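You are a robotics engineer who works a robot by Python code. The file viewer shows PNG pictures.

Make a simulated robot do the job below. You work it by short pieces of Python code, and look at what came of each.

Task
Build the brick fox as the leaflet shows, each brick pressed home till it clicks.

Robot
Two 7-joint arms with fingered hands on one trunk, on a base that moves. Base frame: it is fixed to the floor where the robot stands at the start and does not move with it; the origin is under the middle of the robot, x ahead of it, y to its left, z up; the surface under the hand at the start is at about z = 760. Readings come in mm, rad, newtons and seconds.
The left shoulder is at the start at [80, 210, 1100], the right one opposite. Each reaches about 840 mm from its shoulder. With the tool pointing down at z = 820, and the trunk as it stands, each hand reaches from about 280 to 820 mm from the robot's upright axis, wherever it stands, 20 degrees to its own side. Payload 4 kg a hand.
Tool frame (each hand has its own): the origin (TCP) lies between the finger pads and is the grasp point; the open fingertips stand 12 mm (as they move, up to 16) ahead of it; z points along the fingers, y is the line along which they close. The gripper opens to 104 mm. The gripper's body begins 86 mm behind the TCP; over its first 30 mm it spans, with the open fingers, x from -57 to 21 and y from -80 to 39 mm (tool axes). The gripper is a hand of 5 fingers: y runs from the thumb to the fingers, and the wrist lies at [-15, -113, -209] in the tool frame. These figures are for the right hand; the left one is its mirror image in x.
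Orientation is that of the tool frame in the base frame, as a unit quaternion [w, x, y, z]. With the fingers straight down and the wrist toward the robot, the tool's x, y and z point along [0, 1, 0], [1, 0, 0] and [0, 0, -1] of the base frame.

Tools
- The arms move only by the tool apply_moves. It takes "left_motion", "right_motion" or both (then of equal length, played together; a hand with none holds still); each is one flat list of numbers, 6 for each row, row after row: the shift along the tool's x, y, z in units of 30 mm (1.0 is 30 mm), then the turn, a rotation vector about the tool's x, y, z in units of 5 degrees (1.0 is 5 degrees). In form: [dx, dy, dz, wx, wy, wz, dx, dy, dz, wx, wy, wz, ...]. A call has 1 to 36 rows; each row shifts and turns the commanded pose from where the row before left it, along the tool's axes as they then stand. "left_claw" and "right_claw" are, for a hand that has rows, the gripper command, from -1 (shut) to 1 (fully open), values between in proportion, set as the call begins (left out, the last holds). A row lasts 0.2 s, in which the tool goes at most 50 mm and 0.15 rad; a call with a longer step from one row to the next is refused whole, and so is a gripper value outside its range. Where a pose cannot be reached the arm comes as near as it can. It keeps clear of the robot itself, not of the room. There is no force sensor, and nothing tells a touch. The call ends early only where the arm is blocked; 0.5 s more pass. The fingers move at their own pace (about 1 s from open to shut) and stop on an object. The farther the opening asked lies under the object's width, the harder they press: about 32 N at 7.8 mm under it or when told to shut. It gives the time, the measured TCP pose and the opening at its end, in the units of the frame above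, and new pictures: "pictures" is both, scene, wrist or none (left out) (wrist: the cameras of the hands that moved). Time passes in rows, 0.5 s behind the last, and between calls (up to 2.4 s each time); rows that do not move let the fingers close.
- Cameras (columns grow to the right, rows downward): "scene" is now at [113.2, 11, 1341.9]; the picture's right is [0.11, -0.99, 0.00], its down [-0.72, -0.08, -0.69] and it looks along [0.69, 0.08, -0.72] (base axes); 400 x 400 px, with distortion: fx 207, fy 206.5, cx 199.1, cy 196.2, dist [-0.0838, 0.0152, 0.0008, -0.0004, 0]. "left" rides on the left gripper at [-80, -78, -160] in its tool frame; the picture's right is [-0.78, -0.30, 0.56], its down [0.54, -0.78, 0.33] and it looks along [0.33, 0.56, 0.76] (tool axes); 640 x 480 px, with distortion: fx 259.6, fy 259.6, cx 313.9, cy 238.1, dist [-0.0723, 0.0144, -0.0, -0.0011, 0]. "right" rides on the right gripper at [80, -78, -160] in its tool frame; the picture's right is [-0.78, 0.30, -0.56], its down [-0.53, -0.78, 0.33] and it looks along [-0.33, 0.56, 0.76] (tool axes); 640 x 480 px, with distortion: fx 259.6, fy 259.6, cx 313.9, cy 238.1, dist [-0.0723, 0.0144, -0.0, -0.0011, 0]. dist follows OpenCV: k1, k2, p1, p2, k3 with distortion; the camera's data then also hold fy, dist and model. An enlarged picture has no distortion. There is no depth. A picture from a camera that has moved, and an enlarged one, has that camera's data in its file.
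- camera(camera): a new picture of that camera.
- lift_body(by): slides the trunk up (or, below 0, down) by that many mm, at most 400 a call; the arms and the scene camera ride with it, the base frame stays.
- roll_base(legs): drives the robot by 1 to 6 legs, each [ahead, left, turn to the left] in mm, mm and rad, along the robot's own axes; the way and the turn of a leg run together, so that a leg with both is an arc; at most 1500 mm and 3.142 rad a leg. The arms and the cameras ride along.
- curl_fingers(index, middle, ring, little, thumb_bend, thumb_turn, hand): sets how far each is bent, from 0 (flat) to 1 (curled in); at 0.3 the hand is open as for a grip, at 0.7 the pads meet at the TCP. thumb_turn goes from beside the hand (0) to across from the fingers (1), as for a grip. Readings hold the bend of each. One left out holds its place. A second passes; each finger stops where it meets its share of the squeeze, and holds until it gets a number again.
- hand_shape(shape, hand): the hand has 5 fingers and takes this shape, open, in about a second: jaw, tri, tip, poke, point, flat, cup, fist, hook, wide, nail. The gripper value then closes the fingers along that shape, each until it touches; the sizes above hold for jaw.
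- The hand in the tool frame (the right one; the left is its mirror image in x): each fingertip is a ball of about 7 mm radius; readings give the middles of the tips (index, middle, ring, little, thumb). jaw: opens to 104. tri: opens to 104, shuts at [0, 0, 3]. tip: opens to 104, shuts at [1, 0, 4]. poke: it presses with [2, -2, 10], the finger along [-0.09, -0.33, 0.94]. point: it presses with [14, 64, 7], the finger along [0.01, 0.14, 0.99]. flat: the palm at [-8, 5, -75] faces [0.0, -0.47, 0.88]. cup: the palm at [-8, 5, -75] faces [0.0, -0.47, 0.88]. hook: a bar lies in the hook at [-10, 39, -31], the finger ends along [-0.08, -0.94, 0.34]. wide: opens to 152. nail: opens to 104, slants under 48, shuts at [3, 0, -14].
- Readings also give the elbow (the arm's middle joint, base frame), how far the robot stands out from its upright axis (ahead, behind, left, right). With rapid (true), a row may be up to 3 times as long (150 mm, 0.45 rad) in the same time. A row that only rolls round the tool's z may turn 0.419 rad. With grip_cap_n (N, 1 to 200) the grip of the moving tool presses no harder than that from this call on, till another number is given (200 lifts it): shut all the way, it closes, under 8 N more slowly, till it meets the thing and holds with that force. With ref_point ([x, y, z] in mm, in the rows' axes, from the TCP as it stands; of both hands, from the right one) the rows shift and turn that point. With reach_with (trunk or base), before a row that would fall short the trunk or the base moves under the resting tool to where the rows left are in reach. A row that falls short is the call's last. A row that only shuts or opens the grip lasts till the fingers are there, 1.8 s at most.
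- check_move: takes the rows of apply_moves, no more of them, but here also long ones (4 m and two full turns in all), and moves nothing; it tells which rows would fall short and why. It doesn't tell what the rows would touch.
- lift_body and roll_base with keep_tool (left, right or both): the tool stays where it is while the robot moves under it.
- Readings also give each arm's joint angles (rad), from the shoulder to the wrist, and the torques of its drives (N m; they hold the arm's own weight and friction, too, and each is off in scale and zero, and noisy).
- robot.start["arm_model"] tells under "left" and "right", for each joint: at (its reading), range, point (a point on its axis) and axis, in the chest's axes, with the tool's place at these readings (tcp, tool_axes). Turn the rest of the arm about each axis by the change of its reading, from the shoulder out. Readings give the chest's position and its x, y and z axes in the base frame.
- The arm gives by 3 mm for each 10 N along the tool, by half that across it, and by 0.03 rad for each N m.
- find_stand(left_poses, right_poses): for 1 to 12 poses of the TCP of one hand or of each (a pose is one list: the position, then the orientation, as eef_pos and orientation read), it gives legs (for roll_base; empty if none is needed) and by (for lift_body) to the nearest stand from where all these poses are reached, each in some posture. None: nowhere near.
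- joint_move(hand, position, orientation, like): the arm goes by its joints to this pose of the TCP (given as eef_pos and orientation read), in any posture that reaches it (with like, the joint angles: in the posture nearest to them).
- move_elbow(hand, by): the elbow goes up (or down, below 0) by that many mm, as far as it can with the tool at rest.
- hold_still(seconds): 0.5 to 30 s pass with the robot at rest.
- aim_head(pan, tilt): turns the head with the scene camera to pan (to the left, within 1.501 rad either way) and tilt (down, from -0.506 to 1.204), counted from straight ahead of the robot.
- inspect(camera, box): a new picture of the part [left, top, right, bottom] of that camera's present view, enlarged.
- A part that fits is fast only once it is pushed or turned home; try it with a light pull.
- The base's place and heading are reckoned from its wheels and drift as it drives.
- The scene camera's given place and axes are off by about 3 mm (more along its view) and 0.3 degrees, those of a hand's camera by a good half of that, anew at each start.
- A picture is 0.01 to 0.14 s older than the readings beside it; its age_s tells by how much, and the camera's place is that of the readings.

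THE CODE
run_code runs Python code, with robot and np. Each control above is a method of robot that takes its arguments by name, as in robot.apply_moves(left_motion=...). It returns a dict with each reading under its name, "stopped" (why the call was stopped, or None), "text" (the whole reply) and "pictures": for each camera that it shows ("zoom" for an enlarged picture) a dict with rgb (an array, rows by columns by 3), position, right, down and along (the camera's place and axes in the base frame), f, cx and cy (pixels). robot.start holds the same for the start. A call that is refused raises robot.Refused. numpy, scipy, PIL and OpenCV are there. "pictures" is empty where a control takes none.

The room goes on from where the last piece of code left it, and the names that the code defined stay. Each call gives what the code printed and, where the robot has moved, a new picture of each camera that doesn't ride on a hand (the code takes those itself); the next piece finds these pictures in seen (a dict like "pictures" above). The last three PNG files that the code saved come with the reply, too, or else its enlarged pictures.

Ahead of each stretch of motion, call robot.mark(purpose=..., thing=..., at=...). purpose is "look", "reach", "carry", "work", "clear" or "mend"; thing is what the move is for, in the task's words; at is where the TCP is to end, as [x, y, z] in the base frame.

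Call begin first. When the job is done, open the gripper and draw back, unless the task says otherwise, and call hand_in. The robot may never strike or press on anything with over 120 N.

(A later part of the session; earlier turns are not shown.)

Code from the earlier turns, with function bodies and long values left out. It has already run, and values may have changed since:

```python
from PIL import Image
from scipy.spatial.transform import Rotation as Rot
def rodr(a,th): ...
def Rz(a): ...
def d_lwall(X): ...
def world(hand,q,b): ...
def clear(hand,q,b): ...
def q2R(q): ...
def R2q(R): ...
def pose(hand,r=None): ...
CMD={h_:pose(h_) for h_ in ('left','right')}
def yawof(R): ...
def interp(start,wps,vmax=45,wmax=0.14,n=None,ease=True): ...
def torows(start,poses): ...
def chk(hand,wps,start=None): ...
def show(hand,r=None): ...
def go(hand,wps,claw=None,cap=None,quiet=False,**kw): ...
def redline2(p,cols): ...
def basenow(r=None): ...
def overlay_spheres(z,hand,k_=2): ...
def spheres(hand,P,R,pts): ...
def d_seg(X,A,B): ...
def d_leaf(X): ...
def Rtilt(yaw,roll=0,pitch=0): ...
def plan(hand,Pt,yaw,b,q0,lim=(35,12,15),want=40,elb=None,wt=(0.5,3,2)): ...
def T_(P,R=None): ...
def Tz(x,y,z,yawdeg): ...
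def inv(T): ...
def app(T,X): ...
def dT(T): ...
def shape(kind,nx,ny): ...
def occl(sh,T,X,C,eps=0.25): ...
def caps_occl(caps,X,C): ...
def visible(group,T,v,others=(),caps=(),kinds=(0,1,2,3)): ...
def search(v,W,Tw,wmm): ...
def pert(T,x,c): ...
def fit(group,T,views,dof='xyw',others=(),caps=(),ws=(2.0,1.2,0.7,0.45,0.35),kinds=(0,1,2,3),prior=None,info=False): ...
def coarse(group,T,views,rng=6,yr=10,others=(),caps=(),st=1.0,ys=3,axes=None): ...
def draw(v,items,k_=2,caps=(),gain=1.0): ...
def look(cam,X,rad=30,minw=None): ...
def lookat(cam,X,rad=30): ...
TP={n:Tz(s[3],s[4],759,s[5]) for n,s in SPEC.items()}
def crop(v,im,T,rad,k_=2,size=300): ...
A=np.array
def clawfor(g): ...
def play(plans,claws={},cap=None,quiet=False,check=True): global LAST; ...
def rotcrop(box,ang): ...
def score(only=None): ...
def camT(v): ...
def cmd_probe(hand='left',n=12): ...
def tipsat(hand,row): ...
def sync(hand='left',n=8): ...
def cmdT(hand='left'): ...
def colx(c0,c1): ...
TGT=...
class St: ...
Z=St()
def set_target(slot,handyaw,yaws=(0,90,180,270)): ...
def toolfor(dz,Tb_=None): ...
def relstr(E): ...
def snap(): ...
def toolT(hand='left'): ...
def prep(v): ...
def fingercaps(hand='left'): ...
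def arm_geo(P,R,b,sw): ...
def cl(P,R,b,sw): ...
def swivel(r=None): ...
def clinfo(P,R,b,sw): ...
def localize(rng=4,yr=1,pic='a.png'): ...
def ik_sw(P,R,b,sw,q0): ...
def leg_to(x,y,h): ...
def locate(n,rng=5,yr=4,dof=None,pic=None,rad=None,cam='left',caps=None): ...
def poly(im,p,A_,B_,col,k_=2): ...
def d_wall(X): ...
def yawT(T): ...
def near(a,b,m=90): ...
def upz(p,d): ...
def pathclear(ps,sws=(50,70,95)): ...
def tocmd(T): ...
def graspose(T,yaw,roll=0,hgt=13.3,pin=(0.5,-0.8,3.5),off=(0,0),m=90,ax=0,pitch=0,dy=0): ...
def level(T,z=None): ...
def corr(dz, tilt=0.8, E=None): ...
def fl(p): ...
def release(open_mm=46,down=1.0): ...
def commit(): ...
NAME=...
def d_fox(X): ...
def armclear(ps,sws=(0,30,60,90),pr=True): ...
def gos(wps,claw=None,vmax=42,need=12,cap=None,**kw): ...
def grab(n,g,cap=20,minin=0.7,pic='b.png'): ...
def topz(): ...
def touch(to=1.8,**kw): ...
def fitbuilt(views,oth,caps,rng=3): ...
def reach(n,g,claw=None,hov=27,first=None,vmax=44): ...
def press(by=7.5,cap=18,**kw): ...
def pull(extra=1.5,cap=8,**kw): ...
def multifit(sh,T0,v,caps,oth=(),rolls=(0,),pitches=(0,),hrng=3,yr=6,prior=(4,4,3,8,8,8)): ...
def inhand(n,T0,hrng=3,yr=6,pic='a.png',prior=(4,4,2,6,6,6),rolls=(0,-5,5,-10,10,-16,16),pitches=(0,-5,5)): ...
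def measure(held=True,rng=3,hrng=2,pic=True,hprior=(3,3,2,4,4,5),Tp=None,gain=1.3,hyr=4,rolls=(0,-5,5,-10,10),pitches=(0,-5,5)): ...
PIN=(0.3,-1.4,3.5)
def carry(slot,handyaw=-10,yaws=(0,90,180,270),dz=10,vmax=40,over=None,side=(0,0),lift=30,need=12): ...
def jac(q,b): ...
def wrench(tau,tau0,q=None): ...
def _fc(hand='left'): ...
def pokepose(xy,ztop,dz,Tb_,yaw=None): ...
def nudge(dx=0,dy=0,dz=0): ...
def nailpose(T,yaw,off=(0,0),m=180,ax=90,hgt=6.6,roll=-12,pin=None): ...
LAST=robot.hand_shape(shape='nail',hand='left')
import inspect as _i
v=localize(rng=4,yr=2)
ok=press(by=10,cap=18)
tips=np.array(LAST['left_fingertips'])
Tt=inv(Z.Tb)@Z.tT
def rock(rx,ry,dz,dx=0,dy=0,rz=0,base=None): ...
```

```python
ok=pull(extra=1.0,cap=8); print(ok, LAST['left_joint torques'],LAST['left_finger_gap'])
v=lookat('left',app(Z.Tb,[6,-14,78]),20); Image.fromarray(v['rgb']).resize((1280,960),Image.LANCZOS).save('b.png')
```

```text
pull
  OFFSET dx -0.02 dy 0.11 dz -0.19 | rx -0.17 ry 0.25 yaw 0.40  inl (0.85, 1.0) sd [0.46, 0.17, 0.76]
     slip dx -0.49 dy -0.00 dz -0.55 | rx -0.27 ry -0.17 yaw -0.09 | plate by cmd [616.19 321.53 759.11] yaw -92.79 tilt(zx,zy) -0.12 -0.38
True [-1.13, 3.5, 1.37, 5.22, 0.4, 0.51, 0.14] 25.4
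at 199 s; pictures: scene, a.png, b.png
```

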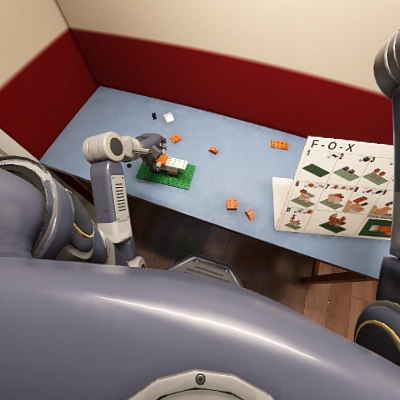

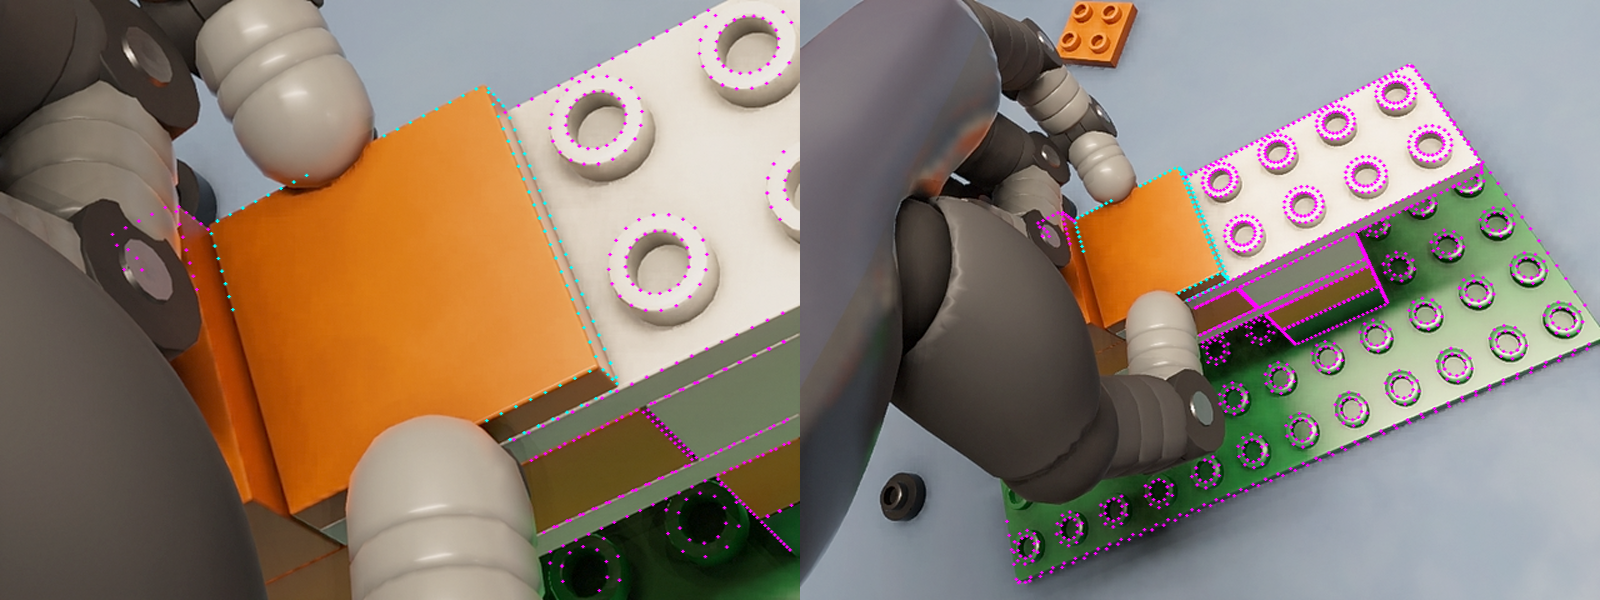

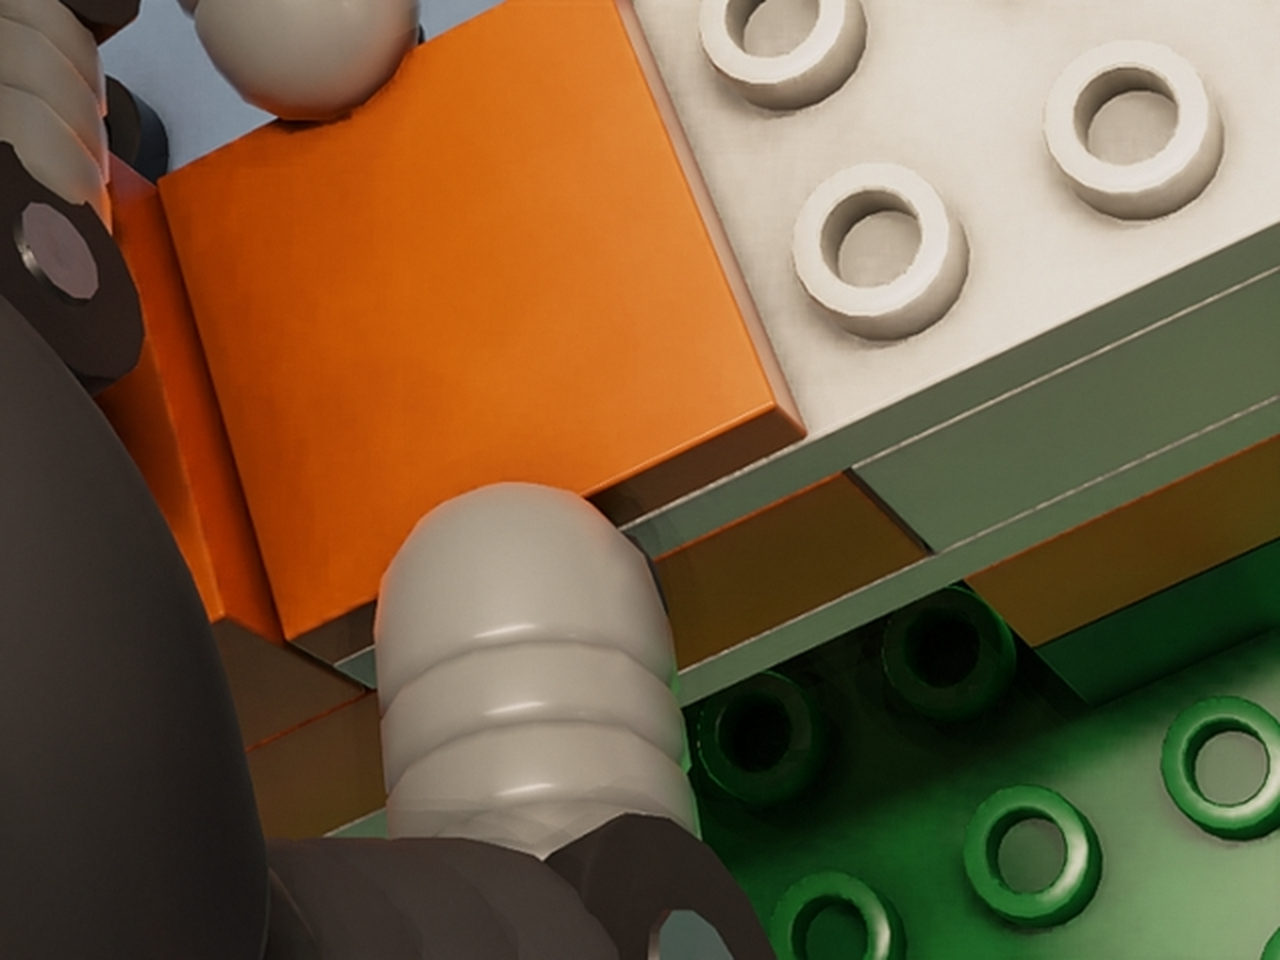

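```python
release(43,down=0.5); commit()
g=nailpose(TP['P22'],-20,m=90,ax=0); print(g[0],yawof(g[1]))
reach('P22',g,hov=33,first=CMD['left'][0][2]+34)
TP['P22']=locate('P22',rng=7,yr=6,dof='xyzw',pic='a.png')
```

```text
[769.34958171 324.54667941 751.46359324] -40.843883728065805
  clear fox/leaflet/wall/left wall [ 58. 329. 113. 150.]
left t 203.3 P [770.7 325.8 782.7] yaw -40.7 P-cmd [ 1.4  1.3 -1.8] rot err [0.17 0.03 0.15] gap 43.1 stopped None 
   q [0.665, 0.672, -0.511, 1.112, 0.923, -1.381, -0.77] elbow [423.0, 421.2, 924.3] chest z 1171.0
P22 [769.98 326.39 759.38] yaw 48.89 tilt(zx,zy) 0.00 0.00 inl 0.99 n 273 moved [1.7 0.2 0.4]
at 203 s; pictures: scene, a.png
```

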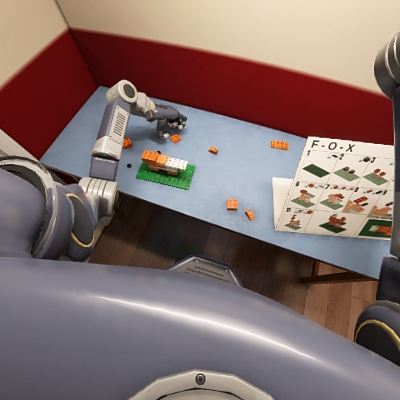

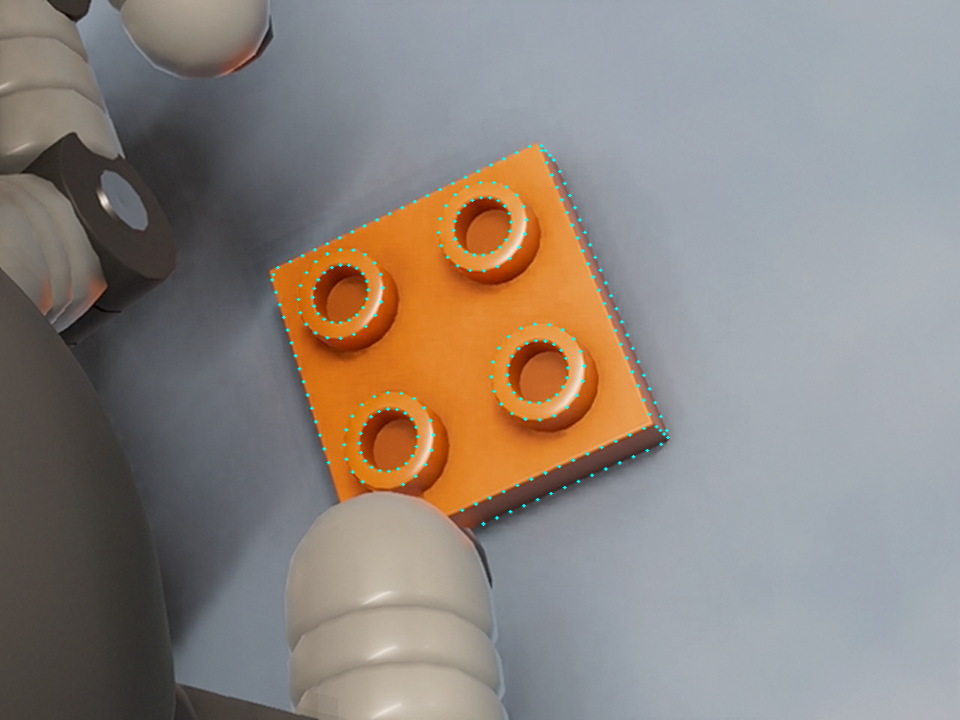

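```python
def nailgrab(n,g,slot,minin=0.7,cap=5,rolls=(0,-5,5,-10,10,-16,16)):
    Tw=tocmd(TP[n]); robot.mark(purpose='reach',thing=NAME[n],at=fl(g[0])); d=CMD['left'][0][2]-g[0][2]
    play({'left':[upz(g,d*0.55),upz(g,d*0.17),upz(g,1.5),g]},quiet=True)
    play({'left':[g]},{'left':-1},cap=cap); print('gap',LAST['left_finger_gap'])
    assert inhand(n,Tw,pic='b.png',rolls=rolls)>minin
    robot.mark(purpose='carry',thing=NAME[n]+' to its place on the fox',at=fl(app(Z.Tb0,TGT[slot])))
    play({'left':[upz(g,8),upz(g,16),upz(g,24)]},quiet=True)
    assert inhand(n,cmdT()@Z.H,pic='b.png',rolls=rolls)>minin; print('gap',LAST['left_finger_gap'])
g=nailpose(tocmd(TP['P22']),-41,m=90,ax=0)
nailgrab('P22',g,'snout')
Z.Tb=Z.Tb0.copy()
carry('snout',dz=11,lift=40)
E=measure()
```

```text
left t 205.9 P [770.  323.8 754.5] yaw -41.2 P-cmd [0.5 1.2 1.9] rot err [ 0.35  0.08 -0.04] gap 26.4 stopped None 
   q [0.648, 0.651, -0.51, 1.037, 0.925, -1.318, -0.834] elbow [423.2, 413.2, 918.7] chest z 1170.5
gap 26.4
  held [768.62 325.86 759.87] yaw 48.49 tilt(zx,zy) -0.31 -0.14 inl 0.97 in tool [-0.25 -2.46 -6.33] tips [[-1.8, 19.3, -13.6], [7.4, -2.7, -52.5], [-2.0, -23.2, -15.4]]
  held [769.08 324.71 781.62] yaw 48.27 tilt(zx,zy) -5.56 -0.78 inl 0.99 in tool [ 0.41 -2.51 -4.55] tips [[-2.7, 18.5, -12.2], [7.7, -2.7, -54.5], [-2.0, -23.1, -15.2]]
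gap 25.3
  clear fox/leaflet/wall/left wall [ 64. 274. 113. 154.]
left t 209.2 P [615.5 256.1 843.5] yaw -2.0 P-cmd [0.2 0.3 0.5] rot err [-0.16  0.21  0.15] gap 25.4 stopped None 
   q [0.724, 0.028, -0.571, 2.107, 0.298, -1.536, 0.094] elbow [269.4, 321.0, 870.2] chest z 1169.7
  OFFSET dx 0.03 dy -0.98 dz 10.89 | rx -1.87 ry 0.91 yaw -0.33  inl (0.76, 0.99) sd [0.24, 0.09, 0.47]
     slip dx 0.12 dy 0.39 dz -0.34 | rx 1.79 ry -1.93 yaw -0.34 | plate by cmd [617.02 323.19 760.53] yaw -92.81 tilt(zx,zy) -0.14 -1.01
at 209 s; pictures: scene, b.png, a.png
```

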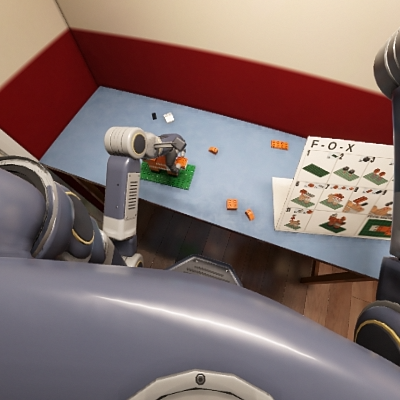

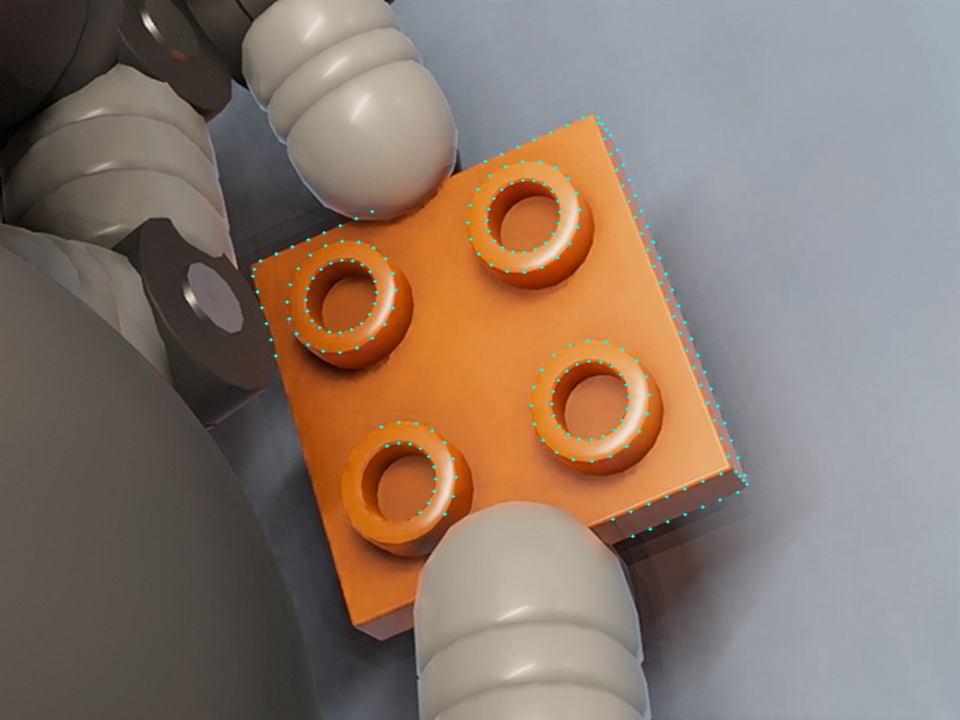

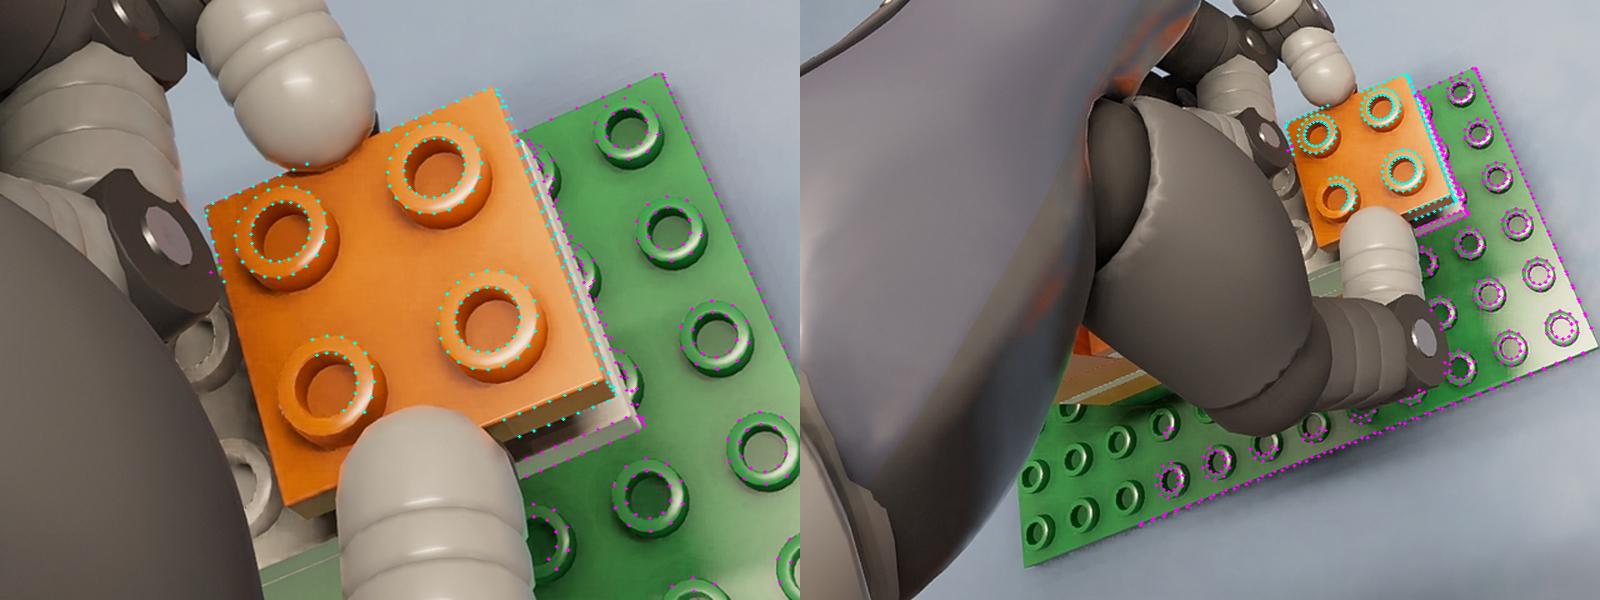

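```python
ok=touch(2.3); print(ok); print((inv(Z.Tb)@Z.tT)[:3,:3].round(3))
```

```text
touch, torques [-0.54, 3.14, 1.87, 4.85, 0.05, 0.51, 0.05]
  OFFSET dx 0.71 dy 0.23 dz 4.49 | rx -0.27 ry 0.22 yaw 1.09  inl (0.77, 0.99) sd [0.25, 0.09, 0.47]
     slip dx -0.44 dy -0.10 dz 0.31 | rx 0.09 ry 0.27 yaw 0.99 | plate by cmd [616.68 322.93 758.30] yaw -92.88 tilt(zx,zy) 0.07 -0.72
False
[[-0.952 -0.018  0.307]
 [-0.024  1.    -0.016]
 [-0.307 -0.022 -0.952]]
at 210 s; pictures: scene, a.png
```

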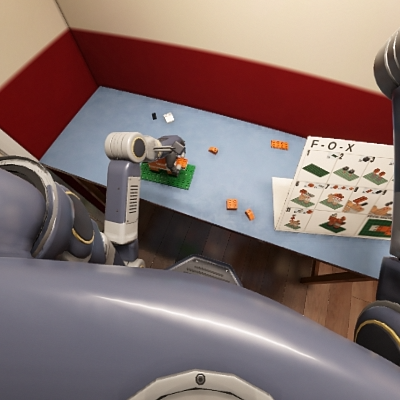

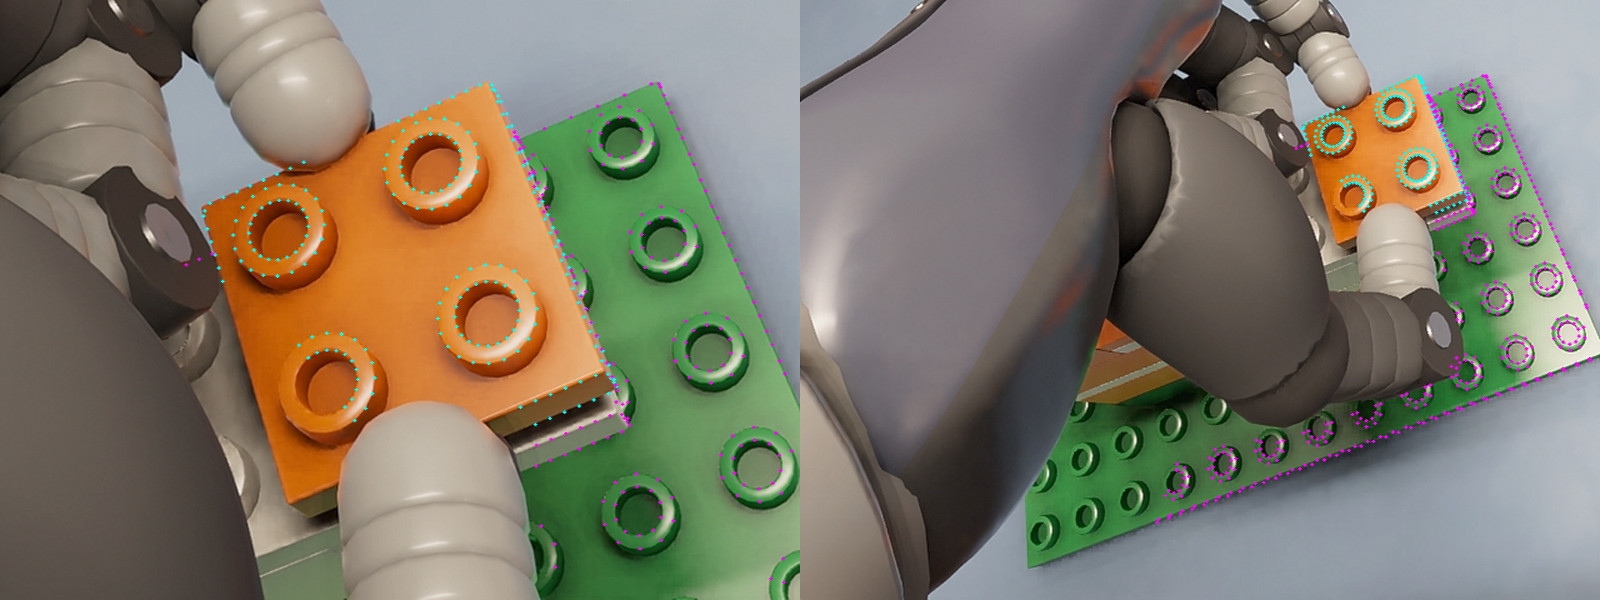

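```python
play({'left':[corr(Z.E[2,3]+1.2),corr(Z.E[2,3]-0.6)]},quiet=True); print(LAST['left_joint torques'])
E=measure(); print('squeeze',Z.zfree-Z.Tbc[2,3])
```

```text
[-0.66, 3.51, 1.95, 4.82, 0.06, 0.51, 0.07]
  OFFSET dx 0.33 dy -0.09 dz 3.15 | rx 0.83 ry -0.64 yaw 0.12  inl (0.74, 1.0) sd [0.26, 0.09, 0.47]
     slip dx 0.22 dy -0.49 dz -0.32 | rx -0.92 ry 1.46 yaw -0.02 | plate by cmd [617.47 322.34 757.84] yaw -93.03 tilt(zx,zy) 0.06 0.06
squeeze 2.684979700594681
at 211 s; pictures: scene, a.png
```

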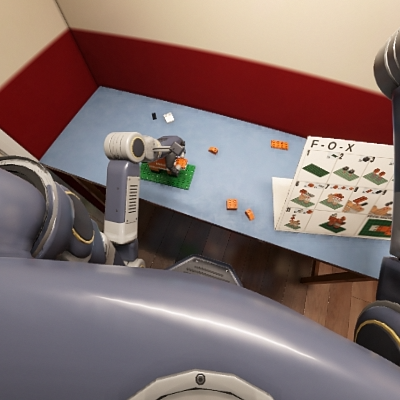

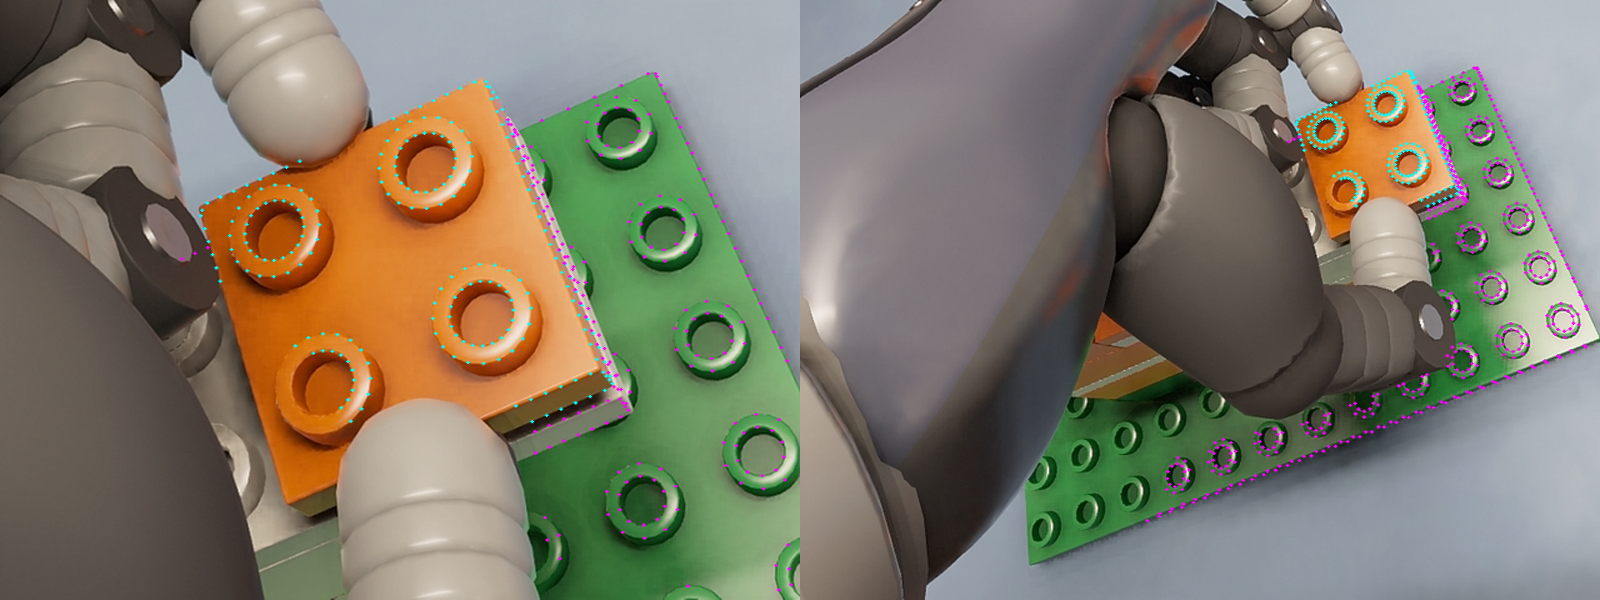

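```python
def nailpress(by,cap=18,roll=12.0,rx=0,n=4,**kw):
    Rp=(inv(Z.Tb)@Z.tT)[:3,:3]; Q=Rz(np.radians(yawT(Z.Tb0)))
    yax=Rp[:,1].copy(); yax[2]=0; yax/=np.linalg.norm(yax); xax=np.cross(yax,[0,0,1.])   # xax: the side the tool leans to
    cur=np.degrees(np.arcsin(Rp[:,2]@xax)); rv=yax*(cur-roll+0.8)+xax*rx; print('roll now %.1f'%cur,'turn',rv.round(1))
    fr=[(i+1)/n for i in range(n)]
    play({'left':[rock(*(rv[:2]*min(1,f*1.6)),-by*f) for f in fr]},{'left':-1},cap=cap,quiet=True); print('press, torques',LAST['left_joint torques'])
    kw.setdefault('hrng',3); E=measure(**kw); print('  squeeze of the arm %.1f mm'%(Z.zfree-Z.Tbc[2,3]),'gap',LAST['left_finger_gap']); return E[2,3]<0.7
print(nailpress(9,cap=18,rx=-0.8))
```

```text
roll now 17.3 turn [-0.8  6.1  0. ]
press, torques [-0.69, 0.82, 1.76, 0.59, -0.42, -0.14, -0.11]
  OFFSET dx -0.05 dy 0.30 dz -0.28 | rx 1.32 ry 0.47 yaw 0.06  inl (0.82, 1.0) sd [0.25, 0.13, 0.45]
     slip dx -0.72 dy -0.62 dz 0.80 | rx -0.78 ry 4.56 yaw 0.23 | plate by cmd [616.76 321.73 753.45] yaw -92.81 tilt(zx,zy) 0.54 -0.36
  squeeze of the arm 7.1 mm gap 26.0
True
at 212 s; pictures: scene, a.png
```

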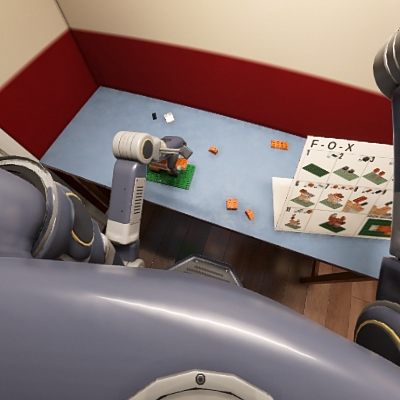

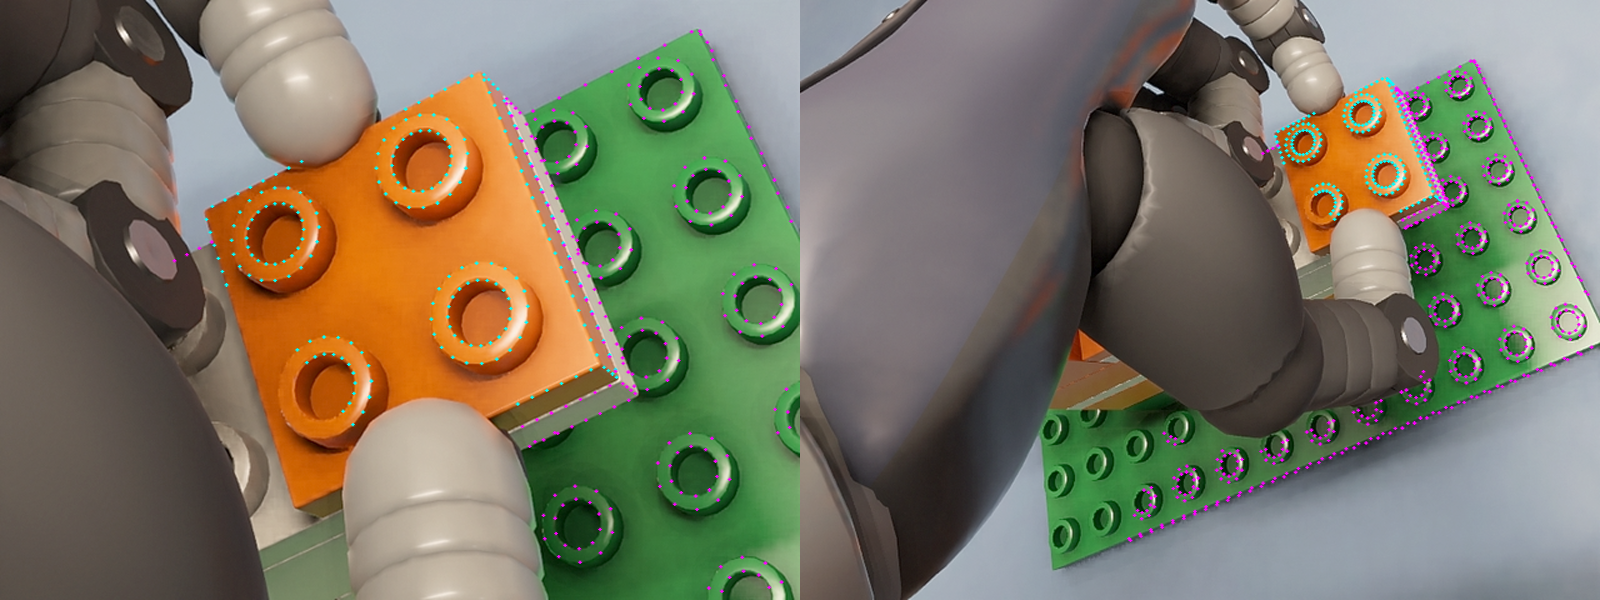

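```python
play({'left':[rock(-0.6,0,-1.2),rock(-1.2,0,-2.4)]},quiet=True); print(LAST['left_joint torques'])
E=measure(hrng=3,pic=False)
ok=pull(extra=1.0,cap=8); print(ok, LAST['left_joint torques'],LAST['left_finger_gap'])
v=lookat('left',app(Z.Tb,[76,0,78]),20); Image.fromarray(v['rgb']).resize((1280,960),Image.LANCZOS).save('b.png')
```

```text
[-0.93, 1.66, 1.94, -0.16, -0.61, 0.04, 0.01]
  OFFSET dx -0.06 dy 0.30 dz -0.43 | rx 0.18 ry 0.34 yaw 0.11  inl (0.86, 0.99) sd [0.24, 0.12, 0.45]
     slip dx -0.07 dy 0.10 dz 0.30 | rx 0.27 ry -0.13 yaw 0.04 | plate by cmd [616.27 322.01 751.80] yaw -92.84 tilt(zx,zy) 0.86 -0.63
pull
  OFFSET dx -0.09 dy 0.17 dz -0.26 | rx 0.16 ry 0.20 yaw 0.10  inl (0.83, 1.0) sd [0.24, 0.13, 0.46]
     slip dx 0.72 dy -0.06 dz -0.91 | rx -0.72 ry 0.01 yaw 0.07 | plate by cmd [617.38 322.83 760.60] yaw -92.76 tilt(zx,zy) 0.11 -0.72
True [-0.72, 3.75, 1.62, 5.99, 0.38, 0.82, 0.13] 25.0
at 213 s; pictures: scene, a.png, b.png
```

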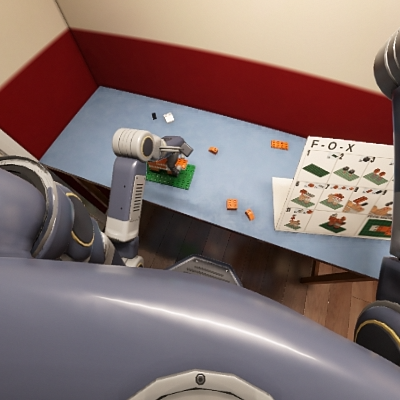

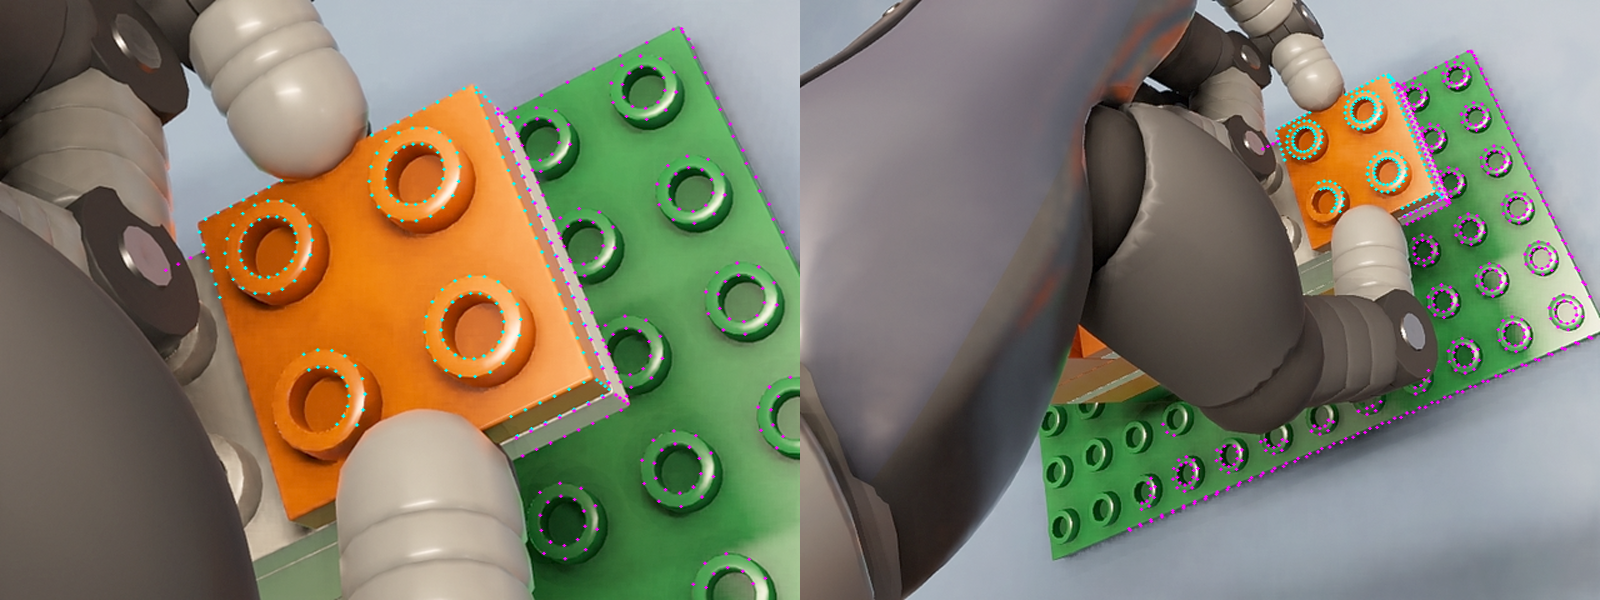

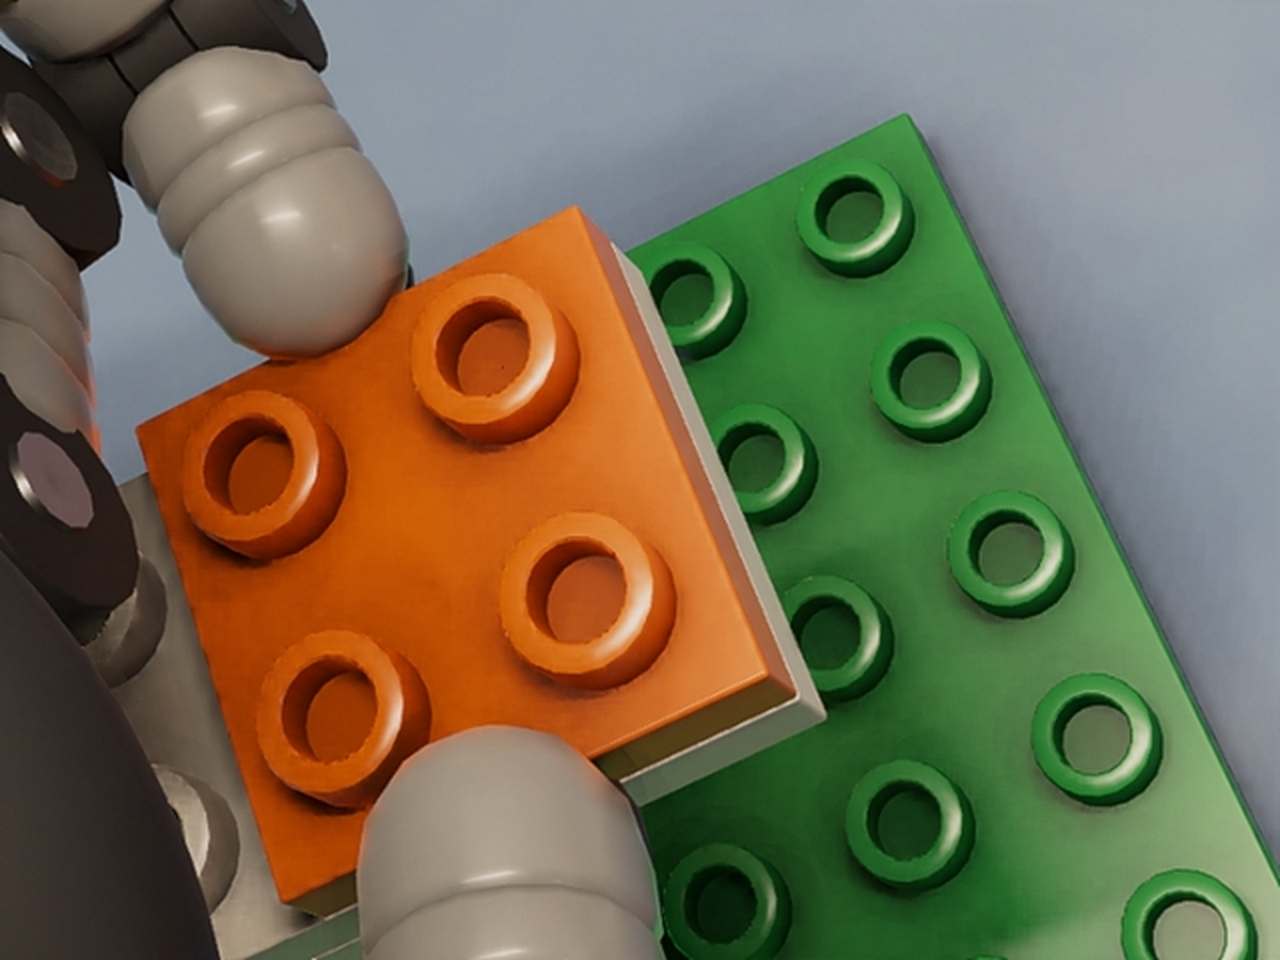

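```python
release(43,down=0.5); commit()
print(PIN)
g=graspose(TP['OA'],0,hgt=12.5,pin=PIN); print(g[0],yawof(g[1]))
reach('OA',g,hov=32,first=CMD['left'][0][2]+34)
LAST=robot.hand_shape(shape='tri',hand='left'); snap()
TP['OA']=locate('OA',rng=7,yr=6,dof='xyzw',pic='a.png')
try: TP['S2']=locate('S2',rng=7,yr=8,dof='xyzw',pic='b.png')
except Exception as e: print(e)
```

```text
(0.3, -1.4, 3.5)
[540.22987739  77.64920417 775.6       ] 9.674562580642025
  clear fox/leaflet/wall/left wall [ 86. 102. 271. 161.]
left t 218.1 P [541.2  78.4 809.4] yaw 9.7 P-cmd [1.  0.8 1.8] rot err [-0.25  0.06 -0.02] gap 42.9 stopped None 
   q [-0.017, 0.239, -1.058, 1.894, -0.433, -1.824, 1.192] elbow [345.8, 331.4, 876.0] chest z 1168.4
OA [537.67 77.22 760.63] yaw 9.78 tilt(zx,zy) 0.00 0.00 inl 0.99 n 322 moved [-1.1 -0.5  1. ]
S2 [515.28 16.07 759.90] yaw -138.55 tilt(zx,zy) 0.00 0.00 inl 0.82 n 151 moved [-0.9 -0.4  0.3]
at 220 s; pictures: scene, a.png, b.png
```

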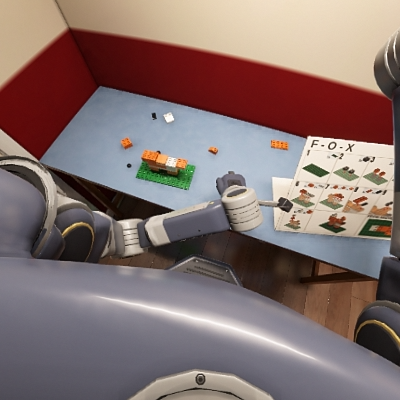

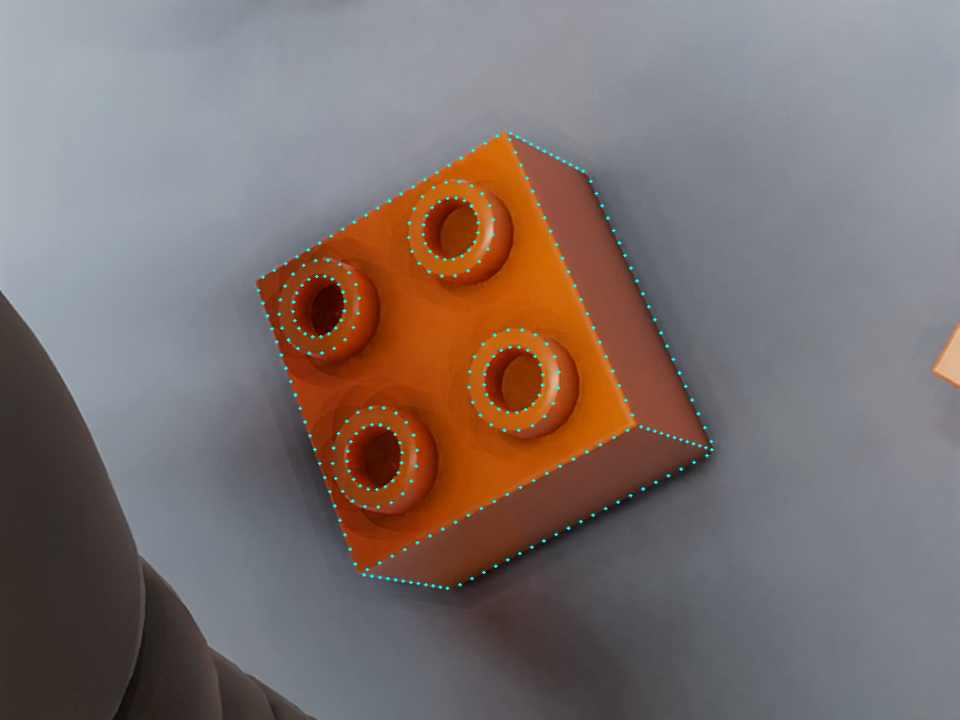

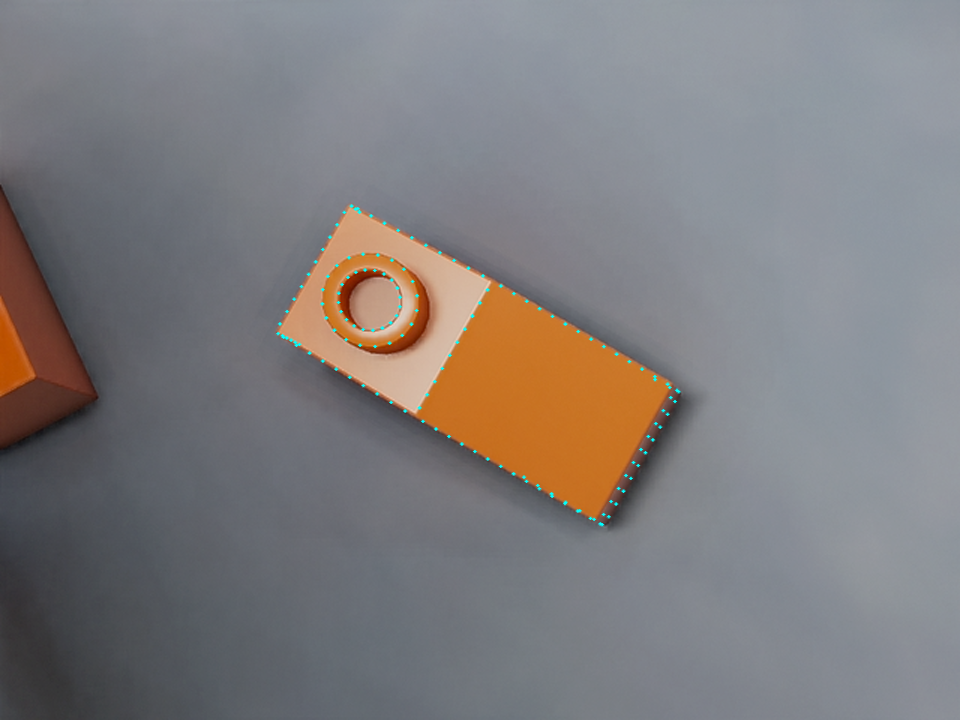

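```python
def grab2(n,g,cap=9,open_mm=48,minin=0.7,pic='b.png'):
    T0=tocmd(TP[n]); robot.mark(purpose='reach',thing=NAME[n],at=fl(g[0])); d=CMD['left'][0][2]-g[0][2]
    play({'left':[upz(g,d*0.7),upz(g,d*0.35),upz(g,d*0.1),g]},{'left':clawfor(open_mm)},quiet=True)
    play({'left':[g]},{'left':-1},cap=cap); print('gap',LAST['left_finger_gap'])
    assert inhand(n,T0,pic=pic)>minin
g=graspose(tocmd(TP['OA']),10,hgt=12.5,pin=PIN); print(g[0])
grab2('OA',g)
```

```text
[537.99118089  77.45703119 774.20557363]
left t 222.5 P [538.6  77.7 775.1] yaw 10.1 P-cmd [0.6 0.2 0.9] rot err [-0.09  0.07  0.18] gap 26.7 stopped None 
   q [0.021, 0.148, -1.07, 1.824, -0.497, -1.702, 1.211] elbow [316.1, 332.6, 870.8] chest z 1168.4
gap 26.7
  held [537.53 76.71 760.68] yaw 9.19 tilt(zx,zy) 0.39 -0.27 inl 0.98 in tool [ 0.3  -2.47 15.36] tips [[-8.6, 18.9, 4.0], [9.2, 19.8, 4.7], [0.2, -22.6, 2.9]]
at 222 s; pictures: scene, b.png
```

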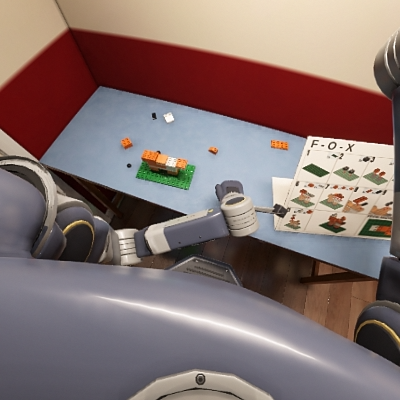

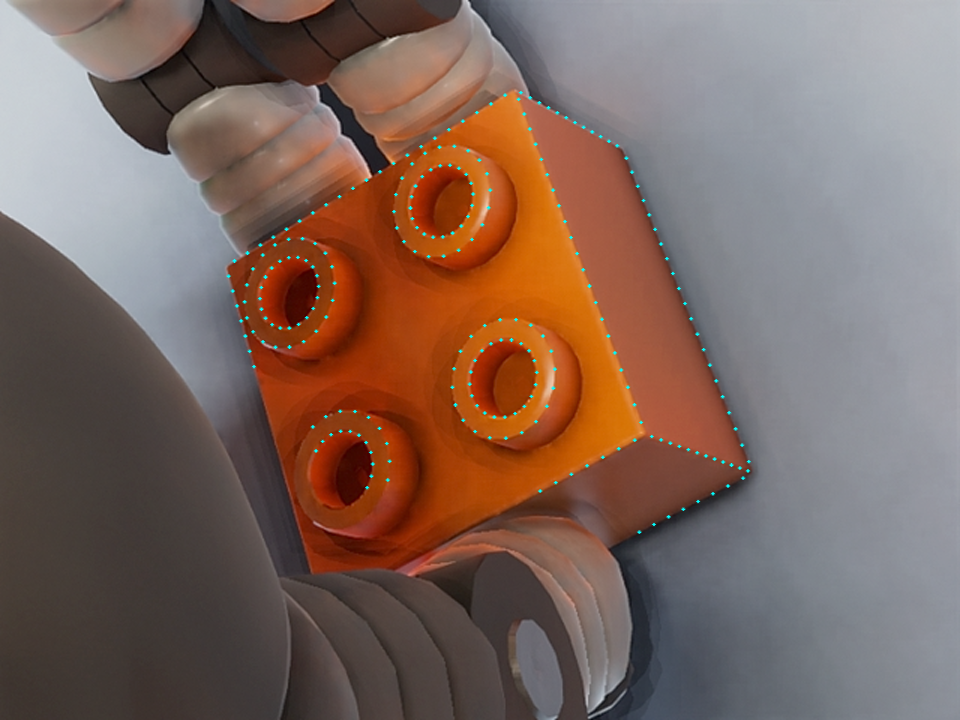

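```python
Z.Tb=Z.Tb0.copy()
carry('head',dz=13)
E=measure()
```

```text
clear fox/leaflet/wall/left wall [ 85.  99. 275. 160.]
left t 225.2 P [618.3 292.6 866.6] yaw -1.6 P-cmd [0.1 1.9 1.8] rot err [0.   0.   0.28] gap 25.4 stopped None 
   q [0.696, 0.079, -0.646, 2.192, 0.038, -1.602, 0.049] elbow [280.4, 332.7, 870.4] chest z 1168.8
  OFFSET dx -2.06 dy -0.62 dz 12.99 | rx -0.35 ry -0.28 yaw 0.63  inl (0.85, 0.99) sd [0.25, 0.18, 0.35]
     slip dx -0.03 dy -0.05 dz -0.07 | rx 0.17 ry 0.46 yaw -0.03 | plate by cmd [618.07 321.39 759.78] yaw -93.42 tilt(zx,zy) 0.09 -0.46
at 225 s; pictures: scene, a.png
```

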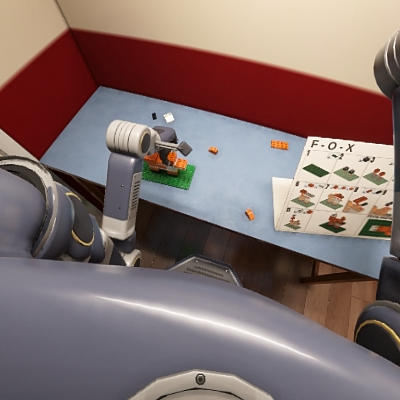

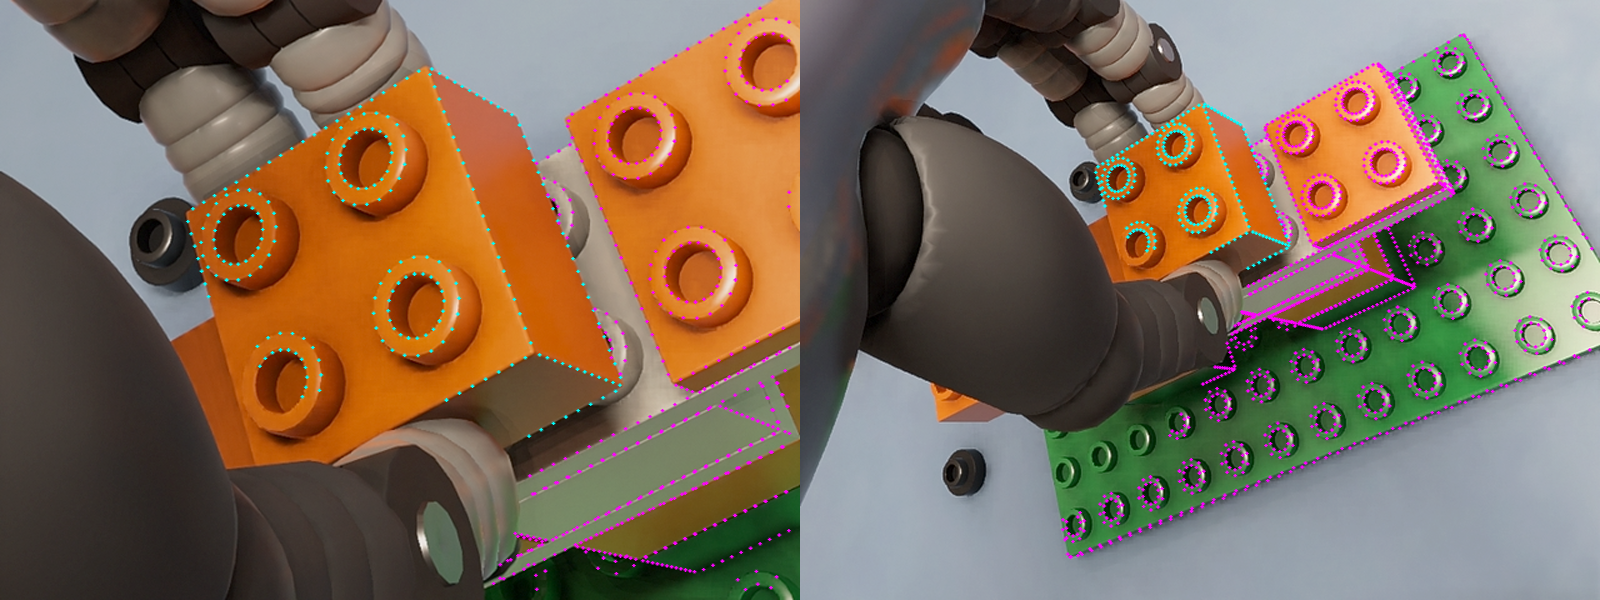

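```python
play({'left':[corr(10.0),corr(7.6)]},quiet=True)
E=measure()
if np.hypot(E[0,3],E[1,3])<0.8: print(touch(1.8))
```

```text
OFFSET dx 0.69 dy 0.92 dz 7.17 | rx -0.16 ry -0.16 yaw -0.29  inl (0.85, 0.98) sd [0.26, 0.18, 0.36]
     slip dx 0.06 dy 0.02 dz -0.08 | rx -0.01 ry 0.00 yaw -0.02 | plate by cmd [617.25 322.24 760.22] yaw -93.15 tilt(zx,zy) -0.01 -0.55
at 226 s; pictures: scene, a.png
```

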